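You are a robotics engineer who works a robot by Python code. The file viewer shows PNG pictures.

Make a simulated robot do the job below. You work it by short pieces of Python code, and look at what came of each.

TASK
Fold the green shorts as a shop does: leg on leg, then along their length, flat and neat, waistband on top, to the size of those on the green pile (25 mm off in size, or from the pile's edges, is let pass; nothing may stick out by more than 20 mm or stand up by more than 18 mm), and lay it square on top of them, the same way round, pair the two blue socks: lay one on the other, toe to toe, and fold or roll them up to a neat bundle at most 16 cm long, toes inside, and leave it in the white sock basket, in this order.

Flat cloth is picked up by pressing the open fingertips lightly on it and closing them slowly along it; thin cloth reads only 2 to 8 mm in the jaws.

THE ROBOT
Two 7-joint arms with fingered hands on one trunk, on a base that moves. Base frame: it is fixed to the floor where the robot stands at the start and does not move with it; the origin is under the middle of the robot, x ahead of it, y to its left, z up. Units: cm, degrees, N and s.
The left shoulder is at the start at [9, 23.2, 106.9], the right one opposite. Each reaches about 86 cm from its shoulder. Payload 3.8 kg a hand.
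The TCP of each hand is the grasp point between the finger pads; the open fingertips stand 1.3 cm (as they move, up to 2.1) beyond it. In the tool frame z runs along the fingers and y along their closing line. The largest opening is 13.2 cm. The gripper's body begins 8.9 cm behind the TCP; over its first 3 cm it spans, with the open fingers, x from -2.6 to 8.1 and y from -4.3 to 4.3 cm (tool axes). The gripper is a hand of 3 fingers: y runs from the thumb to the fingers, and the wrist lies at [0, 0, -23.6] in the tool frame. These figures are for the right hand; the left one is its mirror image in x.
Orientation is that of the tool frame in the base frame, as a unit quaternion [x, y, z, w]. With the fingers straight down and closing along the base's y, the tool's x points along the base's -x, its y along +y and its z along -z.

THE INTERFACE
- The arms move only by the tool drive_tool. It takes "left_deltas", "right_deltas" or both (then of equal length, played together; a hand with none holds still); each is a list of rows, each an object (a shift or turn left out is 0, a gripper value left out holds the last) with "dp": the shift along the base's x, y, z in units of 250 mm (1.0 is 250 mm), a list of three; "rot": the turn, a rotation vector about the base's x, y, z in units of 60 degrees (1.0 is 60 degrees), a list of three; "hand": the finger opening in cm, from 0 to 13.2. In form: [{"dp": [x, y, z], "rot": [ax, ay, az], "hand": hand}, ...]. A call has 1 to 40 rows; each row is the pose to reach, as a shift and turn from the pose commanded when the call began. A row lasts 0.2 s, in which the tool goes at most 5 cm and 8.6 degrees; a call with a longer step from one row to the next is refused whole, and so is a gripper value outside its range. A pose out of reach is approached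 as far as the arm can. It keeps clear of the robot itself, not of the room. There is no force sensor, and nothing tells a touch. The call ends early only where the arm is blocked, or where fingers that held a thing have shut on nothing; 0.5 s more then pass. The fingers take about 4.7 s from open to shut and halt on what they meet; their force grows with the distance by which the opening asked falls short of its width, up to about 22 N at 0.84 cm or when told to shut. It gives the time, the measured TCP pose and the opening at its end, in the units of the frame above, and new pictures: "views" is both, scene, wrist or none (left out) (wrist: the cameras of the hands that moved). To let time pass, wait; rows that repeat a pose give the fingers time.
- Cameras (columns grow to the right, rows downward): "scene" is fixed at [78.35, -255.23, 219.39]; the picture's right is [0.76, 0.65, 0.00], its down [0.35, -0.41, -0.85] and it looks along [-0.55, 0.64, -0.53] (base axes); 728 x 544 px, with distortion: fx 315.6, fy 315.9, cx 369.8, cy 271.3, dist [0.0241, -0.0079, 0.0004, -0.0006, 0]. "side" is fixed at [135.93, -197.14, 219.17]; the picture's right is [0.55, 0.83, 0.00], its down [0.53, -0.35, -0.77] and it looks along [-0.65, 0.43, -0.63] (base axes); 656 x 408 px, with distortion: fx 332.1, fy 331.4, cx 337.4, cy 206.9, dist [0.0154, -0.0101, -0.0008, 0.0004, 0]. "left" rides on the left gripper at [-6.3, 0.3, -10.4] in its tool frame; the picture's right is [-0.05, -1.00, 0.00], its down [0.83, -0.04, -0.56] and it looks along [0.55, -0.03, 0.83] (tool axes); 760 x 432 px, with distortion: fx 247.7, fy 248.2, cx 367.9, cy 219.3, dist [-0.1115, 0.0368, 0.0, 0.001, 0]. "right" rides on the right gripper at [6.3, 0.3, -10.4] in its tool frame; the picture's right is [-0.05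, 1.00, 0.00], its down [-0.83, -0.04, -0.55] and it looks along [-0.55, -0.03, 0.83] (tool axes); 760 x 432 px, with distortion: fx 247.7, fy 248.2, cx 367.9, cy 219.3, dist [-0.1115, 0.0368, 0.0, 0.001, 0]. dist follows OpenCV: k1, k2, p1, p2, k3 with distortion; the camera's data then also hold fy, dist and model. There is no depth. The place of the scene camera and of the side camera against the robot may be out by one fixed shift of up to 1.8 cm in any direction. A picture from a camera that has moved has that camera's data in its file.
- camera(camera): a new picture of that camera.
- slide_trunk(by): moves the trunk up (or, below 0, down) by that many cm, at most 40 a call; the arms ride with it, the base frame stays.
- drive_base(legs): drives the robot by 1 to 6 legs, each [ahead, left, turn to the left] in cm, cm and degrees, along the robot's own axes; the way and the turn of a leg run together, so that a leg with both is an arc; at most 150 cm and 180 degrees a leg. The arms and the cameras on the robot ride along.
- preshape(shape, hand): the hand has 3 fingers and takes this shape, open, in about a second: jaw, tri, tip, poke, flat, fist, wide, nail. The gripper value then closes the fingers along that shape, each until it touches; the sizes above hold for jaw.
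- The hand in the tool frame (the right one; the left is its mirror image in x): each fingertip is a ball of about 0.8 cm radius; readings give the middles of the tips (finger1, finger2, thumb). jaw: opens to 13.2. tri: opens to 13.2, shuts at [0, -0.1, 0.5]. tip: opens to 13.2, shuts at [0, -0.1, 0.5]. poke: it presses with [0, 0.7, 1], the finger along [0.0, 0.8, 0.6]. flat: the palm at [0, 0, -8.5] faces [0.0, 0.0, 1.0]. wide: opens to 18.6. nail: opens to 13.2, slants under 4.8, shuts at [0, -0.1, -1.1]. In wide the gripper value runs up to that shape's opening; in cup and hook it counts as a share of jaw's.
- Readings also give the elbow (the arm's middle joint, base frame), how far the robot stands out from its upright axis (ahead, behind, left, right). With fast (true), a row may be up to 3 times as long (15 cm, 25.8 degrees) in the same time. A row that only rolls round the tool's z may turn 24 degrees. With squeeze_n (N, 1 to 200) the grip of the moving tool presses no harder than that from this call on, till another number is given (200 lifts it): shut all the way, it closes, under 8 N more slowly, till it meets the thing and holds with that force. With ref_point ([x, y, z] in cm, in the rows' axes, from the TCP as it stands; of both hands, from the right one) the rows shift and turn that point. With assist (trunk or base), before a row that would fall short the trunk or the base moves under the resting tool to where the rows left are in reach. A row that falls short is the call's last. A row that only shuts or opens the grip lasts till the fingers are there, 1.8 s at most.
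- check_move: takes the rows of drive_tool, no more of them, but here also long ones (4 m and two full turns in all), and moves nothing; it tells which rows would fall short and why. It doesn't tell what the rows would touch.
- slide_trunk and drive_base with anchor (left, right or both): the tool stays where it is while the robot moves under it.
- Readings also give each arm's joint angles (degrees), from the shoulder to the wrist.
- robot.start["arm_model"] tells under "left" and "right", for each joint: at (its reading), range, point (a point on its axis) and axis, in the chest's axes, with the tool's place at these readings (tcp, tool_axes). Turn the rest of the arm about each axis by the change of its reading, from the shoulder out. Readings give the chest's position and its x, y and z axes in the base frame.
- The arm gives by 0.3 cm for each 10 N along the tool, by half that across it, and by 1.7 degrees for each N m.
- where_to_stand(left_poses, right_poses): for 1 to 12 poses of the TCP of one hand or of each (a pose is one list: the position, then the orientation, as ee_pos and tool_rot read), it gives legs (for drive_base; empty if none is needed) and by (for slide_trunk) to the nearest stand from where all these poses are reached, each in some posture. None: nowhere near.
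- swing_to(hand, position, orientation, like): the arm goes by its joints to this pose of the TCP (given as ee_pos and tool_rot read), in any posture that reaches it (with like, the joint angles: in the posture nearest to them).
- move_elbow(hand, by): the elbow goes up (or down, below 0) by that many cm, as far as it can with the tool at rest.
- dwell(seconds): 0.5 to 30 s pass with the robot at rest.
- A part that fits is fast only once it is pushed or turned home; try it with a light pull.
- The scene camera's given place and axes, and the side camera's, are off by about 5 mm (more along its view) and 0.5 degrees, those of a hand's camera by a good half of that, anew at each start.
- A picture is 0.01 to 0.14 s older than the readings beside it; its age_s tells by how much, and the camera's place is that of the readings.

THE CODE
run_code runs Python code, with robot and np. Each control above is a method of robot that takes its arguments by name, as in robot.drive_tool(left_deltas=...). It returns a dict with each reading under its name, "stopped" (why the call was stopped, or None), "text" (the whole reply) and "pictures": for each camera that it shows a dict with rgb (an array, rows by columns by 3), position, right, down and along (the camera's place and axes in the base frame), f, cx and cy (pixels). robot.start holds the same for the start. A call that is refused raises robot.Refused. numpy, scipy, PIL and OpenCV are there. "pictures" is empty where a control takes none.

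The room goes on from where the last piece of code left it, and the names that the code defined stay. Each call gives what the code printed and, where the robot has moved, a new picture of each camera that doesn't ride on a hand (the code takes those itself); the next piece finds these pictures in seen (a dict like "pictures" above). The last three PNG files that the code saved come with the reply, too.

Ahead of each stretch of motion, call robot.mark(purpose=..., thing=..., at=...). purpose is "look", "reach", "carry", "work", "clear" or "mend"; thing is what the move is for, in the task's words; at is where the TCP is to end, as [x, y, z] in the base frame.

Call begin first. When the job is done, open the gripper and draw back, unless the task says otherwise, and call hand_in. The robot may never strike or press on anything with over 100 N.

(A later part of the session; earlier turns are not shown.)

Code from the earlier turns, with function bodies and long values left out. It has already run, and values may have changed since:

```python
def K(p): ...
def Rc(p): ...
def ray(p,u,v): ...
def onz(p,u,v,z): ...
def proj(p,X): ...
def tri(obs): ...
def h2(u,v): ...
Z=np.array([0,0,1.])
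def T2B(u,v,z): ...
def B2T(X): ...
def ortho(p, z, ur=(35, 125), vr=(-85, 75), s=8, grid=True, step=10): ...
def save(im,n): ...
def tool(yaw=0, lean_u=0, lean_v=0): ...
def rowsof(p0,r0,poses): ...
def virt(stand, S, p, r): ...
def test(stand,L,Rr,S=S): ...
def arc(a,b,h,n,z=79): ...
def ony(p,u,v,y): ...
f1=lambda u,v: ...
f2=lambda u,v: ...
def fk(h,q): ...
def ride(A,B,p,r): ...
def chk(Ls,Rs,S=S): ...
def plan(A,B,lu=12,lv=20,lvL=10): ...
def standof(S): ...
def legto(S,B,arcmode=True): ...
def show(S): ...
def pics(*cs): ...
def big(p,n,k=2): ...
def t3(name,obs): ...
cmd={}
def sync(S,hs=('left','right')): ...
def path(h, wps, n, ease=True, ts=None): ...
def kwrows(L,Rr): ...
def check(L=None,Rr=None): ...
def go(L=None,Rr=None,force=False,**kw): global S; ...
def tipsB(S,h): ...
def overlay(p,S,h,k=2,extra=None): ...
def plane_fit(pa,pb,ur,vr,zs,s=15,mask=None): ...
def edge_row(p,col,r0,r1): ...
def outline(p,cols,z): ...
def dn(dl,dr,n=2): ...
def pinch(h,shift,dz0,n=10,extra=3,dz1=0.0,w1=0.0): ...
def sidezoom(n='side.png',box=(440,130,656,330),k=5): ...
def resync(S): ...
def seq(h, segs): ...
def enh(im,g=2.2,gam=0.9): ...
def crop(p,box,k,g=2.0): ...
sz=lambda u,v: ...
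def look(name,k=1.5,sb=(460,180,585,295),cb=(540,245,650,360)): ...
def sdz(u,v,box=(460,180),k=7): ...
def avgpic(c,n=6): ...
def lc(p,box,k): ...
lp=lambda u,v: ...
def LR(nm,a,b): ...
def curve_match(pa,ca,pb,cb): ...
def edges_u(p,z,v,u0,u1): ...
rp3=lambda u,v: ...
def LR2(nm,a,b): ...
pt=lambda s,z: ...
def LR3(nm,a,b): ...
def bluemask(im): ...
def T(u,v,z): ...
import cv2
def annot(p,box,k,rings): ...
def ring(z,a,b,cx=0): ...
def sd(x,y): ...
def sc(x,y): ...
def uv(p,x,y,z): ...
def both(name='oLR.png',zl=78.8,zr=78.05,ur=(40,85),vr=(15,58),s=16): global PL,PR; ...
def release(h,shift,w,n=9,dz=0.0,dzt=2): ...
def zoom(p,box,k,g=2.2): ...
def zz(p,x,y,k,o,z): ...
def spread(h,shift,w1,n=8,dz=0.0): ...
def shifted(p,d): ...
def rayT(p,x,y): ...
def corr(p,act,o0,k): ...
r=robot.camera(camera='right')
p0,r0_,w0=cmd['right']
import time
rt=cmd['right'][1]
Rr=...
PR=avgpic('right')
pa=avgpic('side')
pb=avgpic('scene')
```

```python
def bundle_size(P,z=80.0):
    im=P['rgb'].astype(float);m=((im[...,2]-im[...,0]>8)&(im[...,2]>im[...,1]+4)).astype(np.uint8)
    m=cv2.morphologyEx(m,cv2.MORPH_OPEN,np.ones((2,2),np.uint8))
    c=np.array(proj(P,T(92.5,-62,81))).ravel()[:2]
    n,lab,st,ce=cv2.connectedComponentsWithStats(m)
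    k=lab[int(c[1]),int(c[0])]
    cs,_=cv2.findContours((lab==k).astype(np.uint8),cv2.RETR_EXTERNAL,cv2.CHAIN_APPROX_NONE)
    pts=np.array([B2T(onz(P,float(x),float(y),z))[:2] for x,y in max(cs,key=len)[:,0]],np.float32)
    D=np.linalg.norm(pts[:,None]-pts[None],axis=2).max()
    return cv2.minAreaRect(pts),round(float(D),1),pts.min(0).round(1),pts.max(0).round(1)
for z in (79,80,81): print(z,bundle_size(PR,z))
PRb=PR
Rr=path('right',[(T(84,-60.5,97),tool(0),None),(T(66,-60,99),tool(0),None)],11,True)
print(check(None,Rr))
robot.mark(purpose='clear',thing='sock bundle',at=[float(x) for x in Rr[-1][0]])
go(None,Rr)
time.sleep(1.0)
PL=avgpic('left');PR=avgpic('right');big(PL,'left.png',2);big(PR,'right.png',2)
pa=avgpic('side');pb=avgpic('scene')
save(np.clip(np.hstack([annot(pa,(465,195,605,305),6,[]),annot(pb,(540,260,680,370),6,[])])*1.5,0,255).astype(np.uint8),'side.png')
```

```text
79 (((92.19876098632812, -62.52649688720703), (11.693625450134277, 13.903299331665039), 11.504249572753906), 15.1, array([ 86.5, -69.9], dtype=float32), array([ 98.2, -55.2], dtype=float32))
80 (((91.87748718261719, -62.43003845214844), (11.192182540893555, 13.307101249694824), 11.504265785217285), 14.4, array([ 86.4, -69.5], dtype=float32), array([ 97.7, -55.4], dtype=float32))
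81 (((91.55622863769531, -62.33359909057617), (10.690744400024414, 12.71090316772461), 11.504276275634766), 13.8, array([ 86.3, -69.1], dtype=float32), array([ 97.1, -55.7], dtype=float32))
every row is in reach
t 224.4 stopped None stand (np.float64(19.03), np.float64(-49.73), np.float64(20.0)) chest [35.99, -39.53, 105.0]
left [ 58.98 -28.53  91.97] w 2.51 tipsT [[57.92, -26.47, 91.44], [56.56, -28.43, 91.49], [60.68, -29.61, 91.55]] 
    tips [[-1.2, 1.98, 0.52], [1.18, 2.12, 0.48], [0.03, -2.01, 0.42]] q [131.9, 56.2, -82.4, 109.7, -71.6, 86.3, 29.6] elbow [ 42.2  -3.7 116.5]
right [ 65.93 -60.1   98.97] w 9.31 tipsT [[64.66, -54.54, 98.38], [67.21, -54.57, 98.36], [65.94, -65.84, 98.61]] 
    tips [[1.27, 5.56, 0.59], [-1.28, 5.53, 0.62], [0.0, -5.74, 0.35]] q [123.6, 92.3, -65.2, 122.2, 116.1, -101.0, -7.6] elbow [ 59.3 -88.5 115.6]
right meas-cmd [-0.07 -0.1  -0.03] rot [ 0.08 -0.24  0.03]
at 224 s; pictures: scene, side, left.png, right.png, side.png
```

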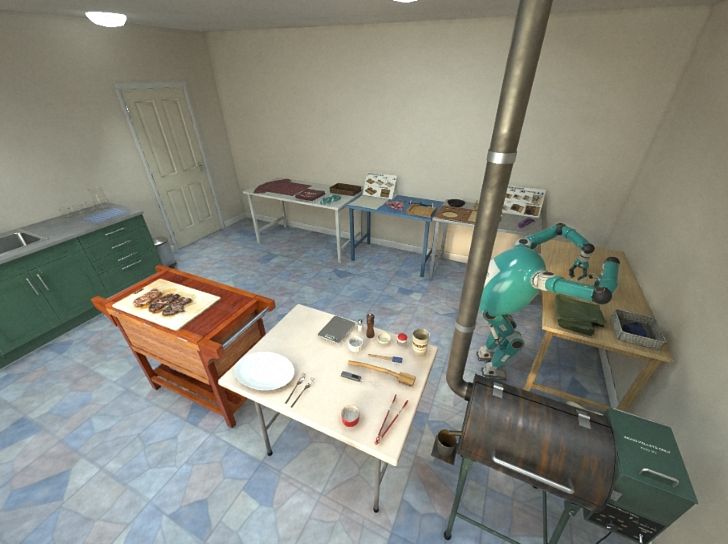

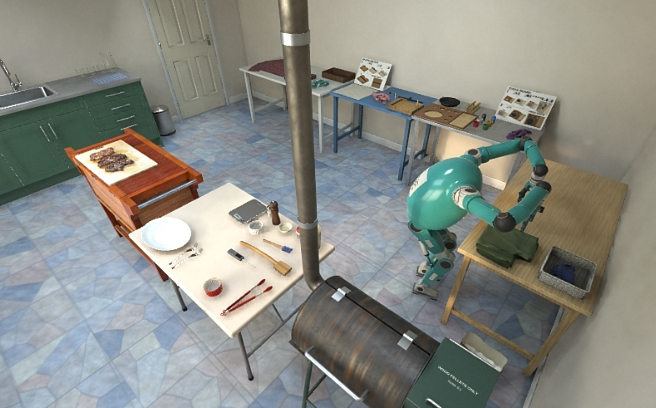

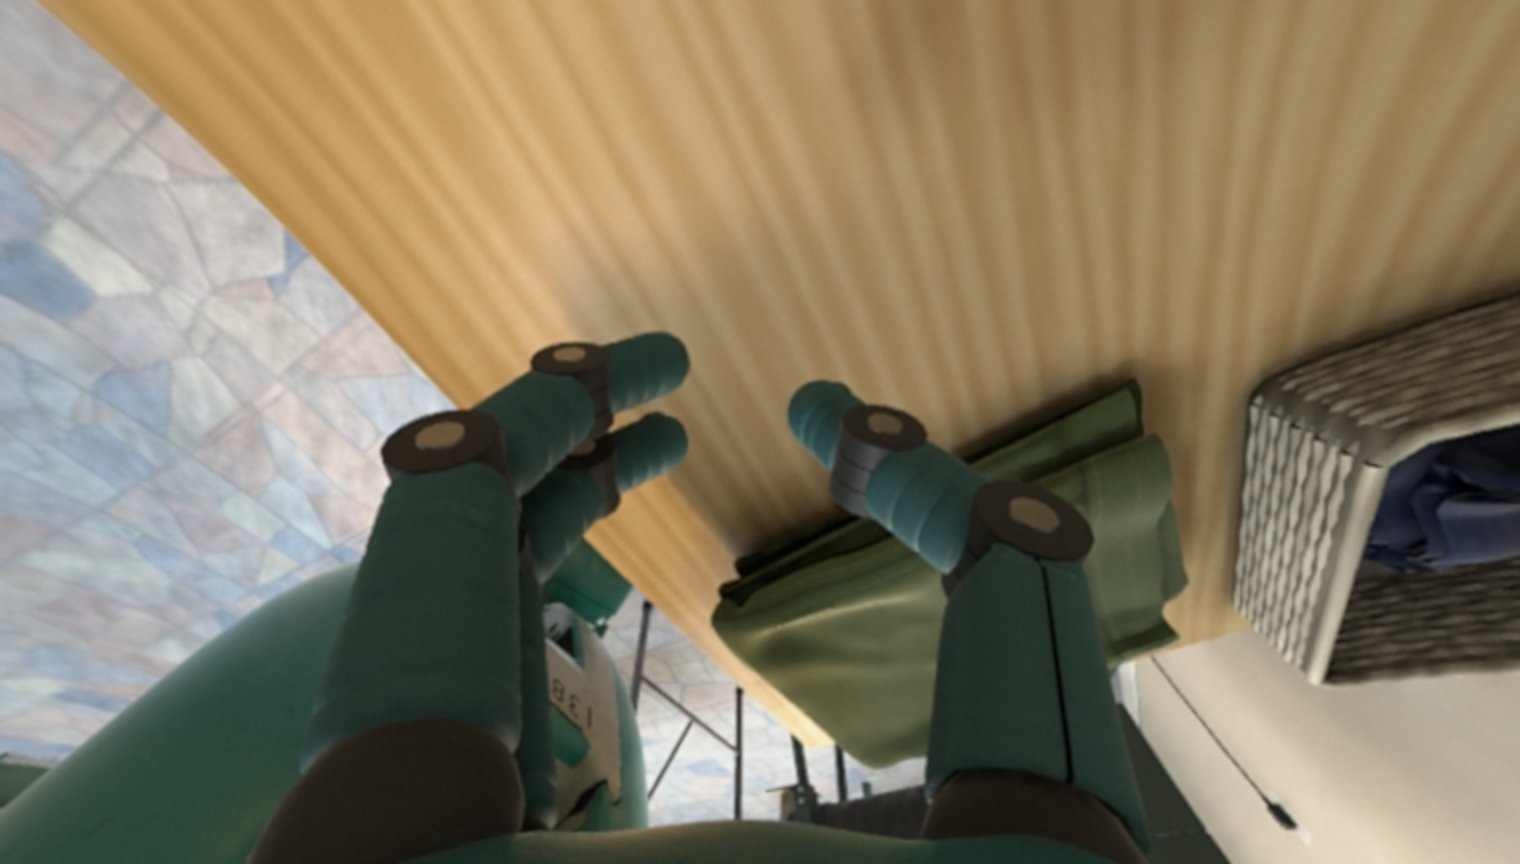

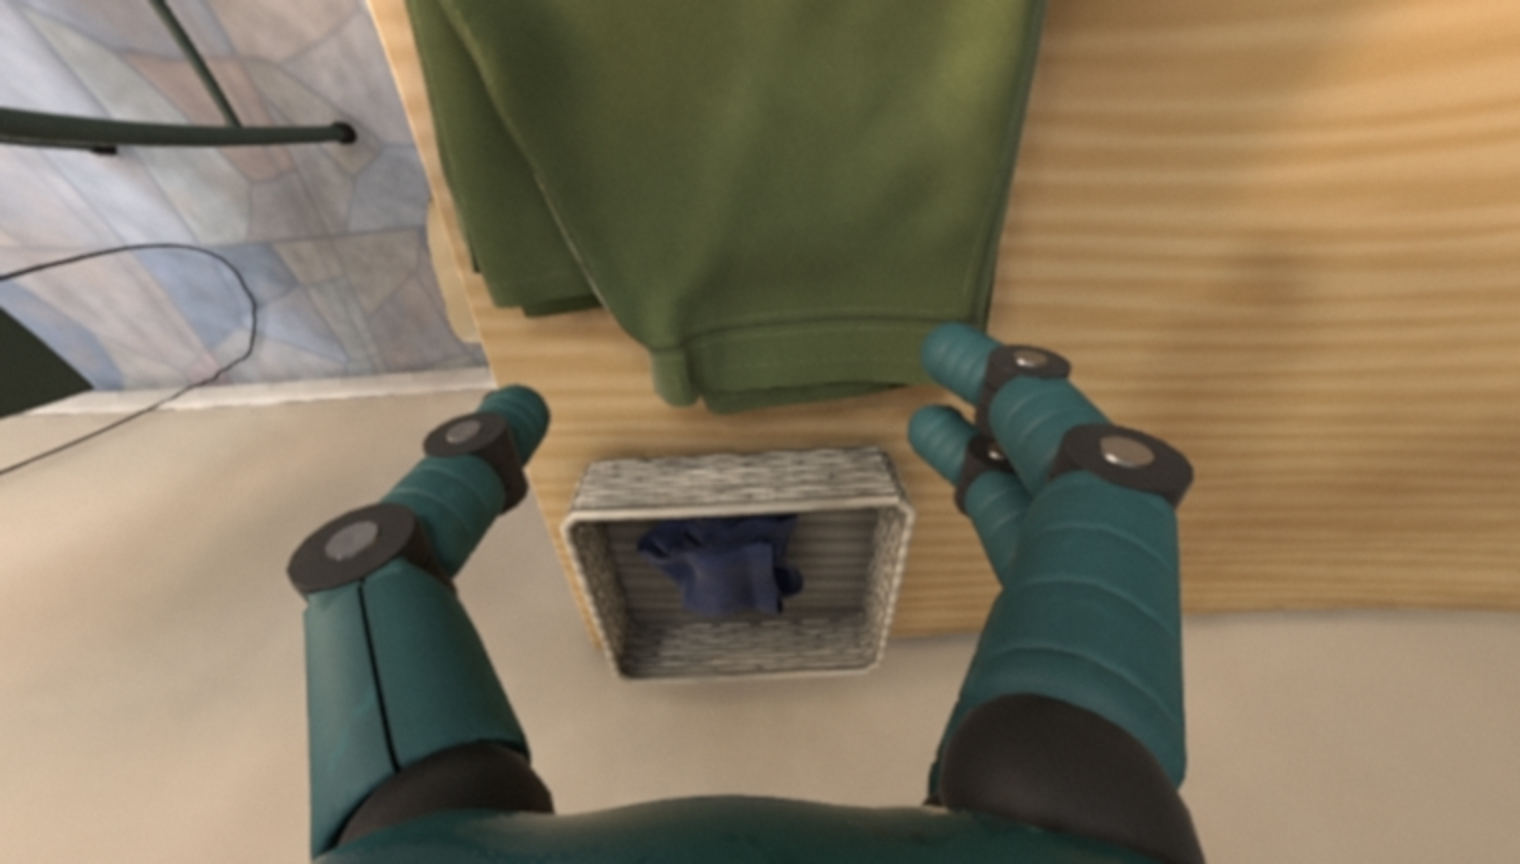

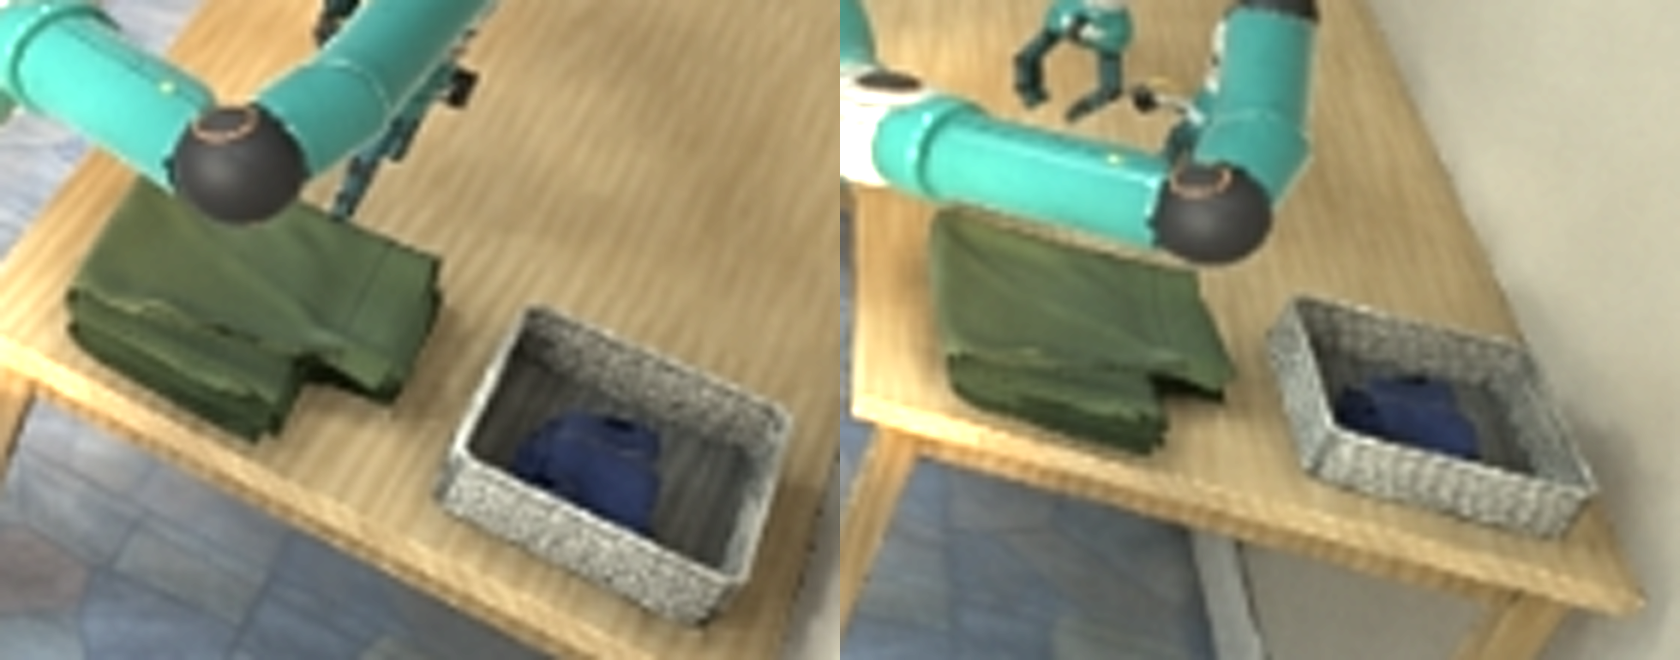

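Request:
hand_in()

```text
Handed in.
```

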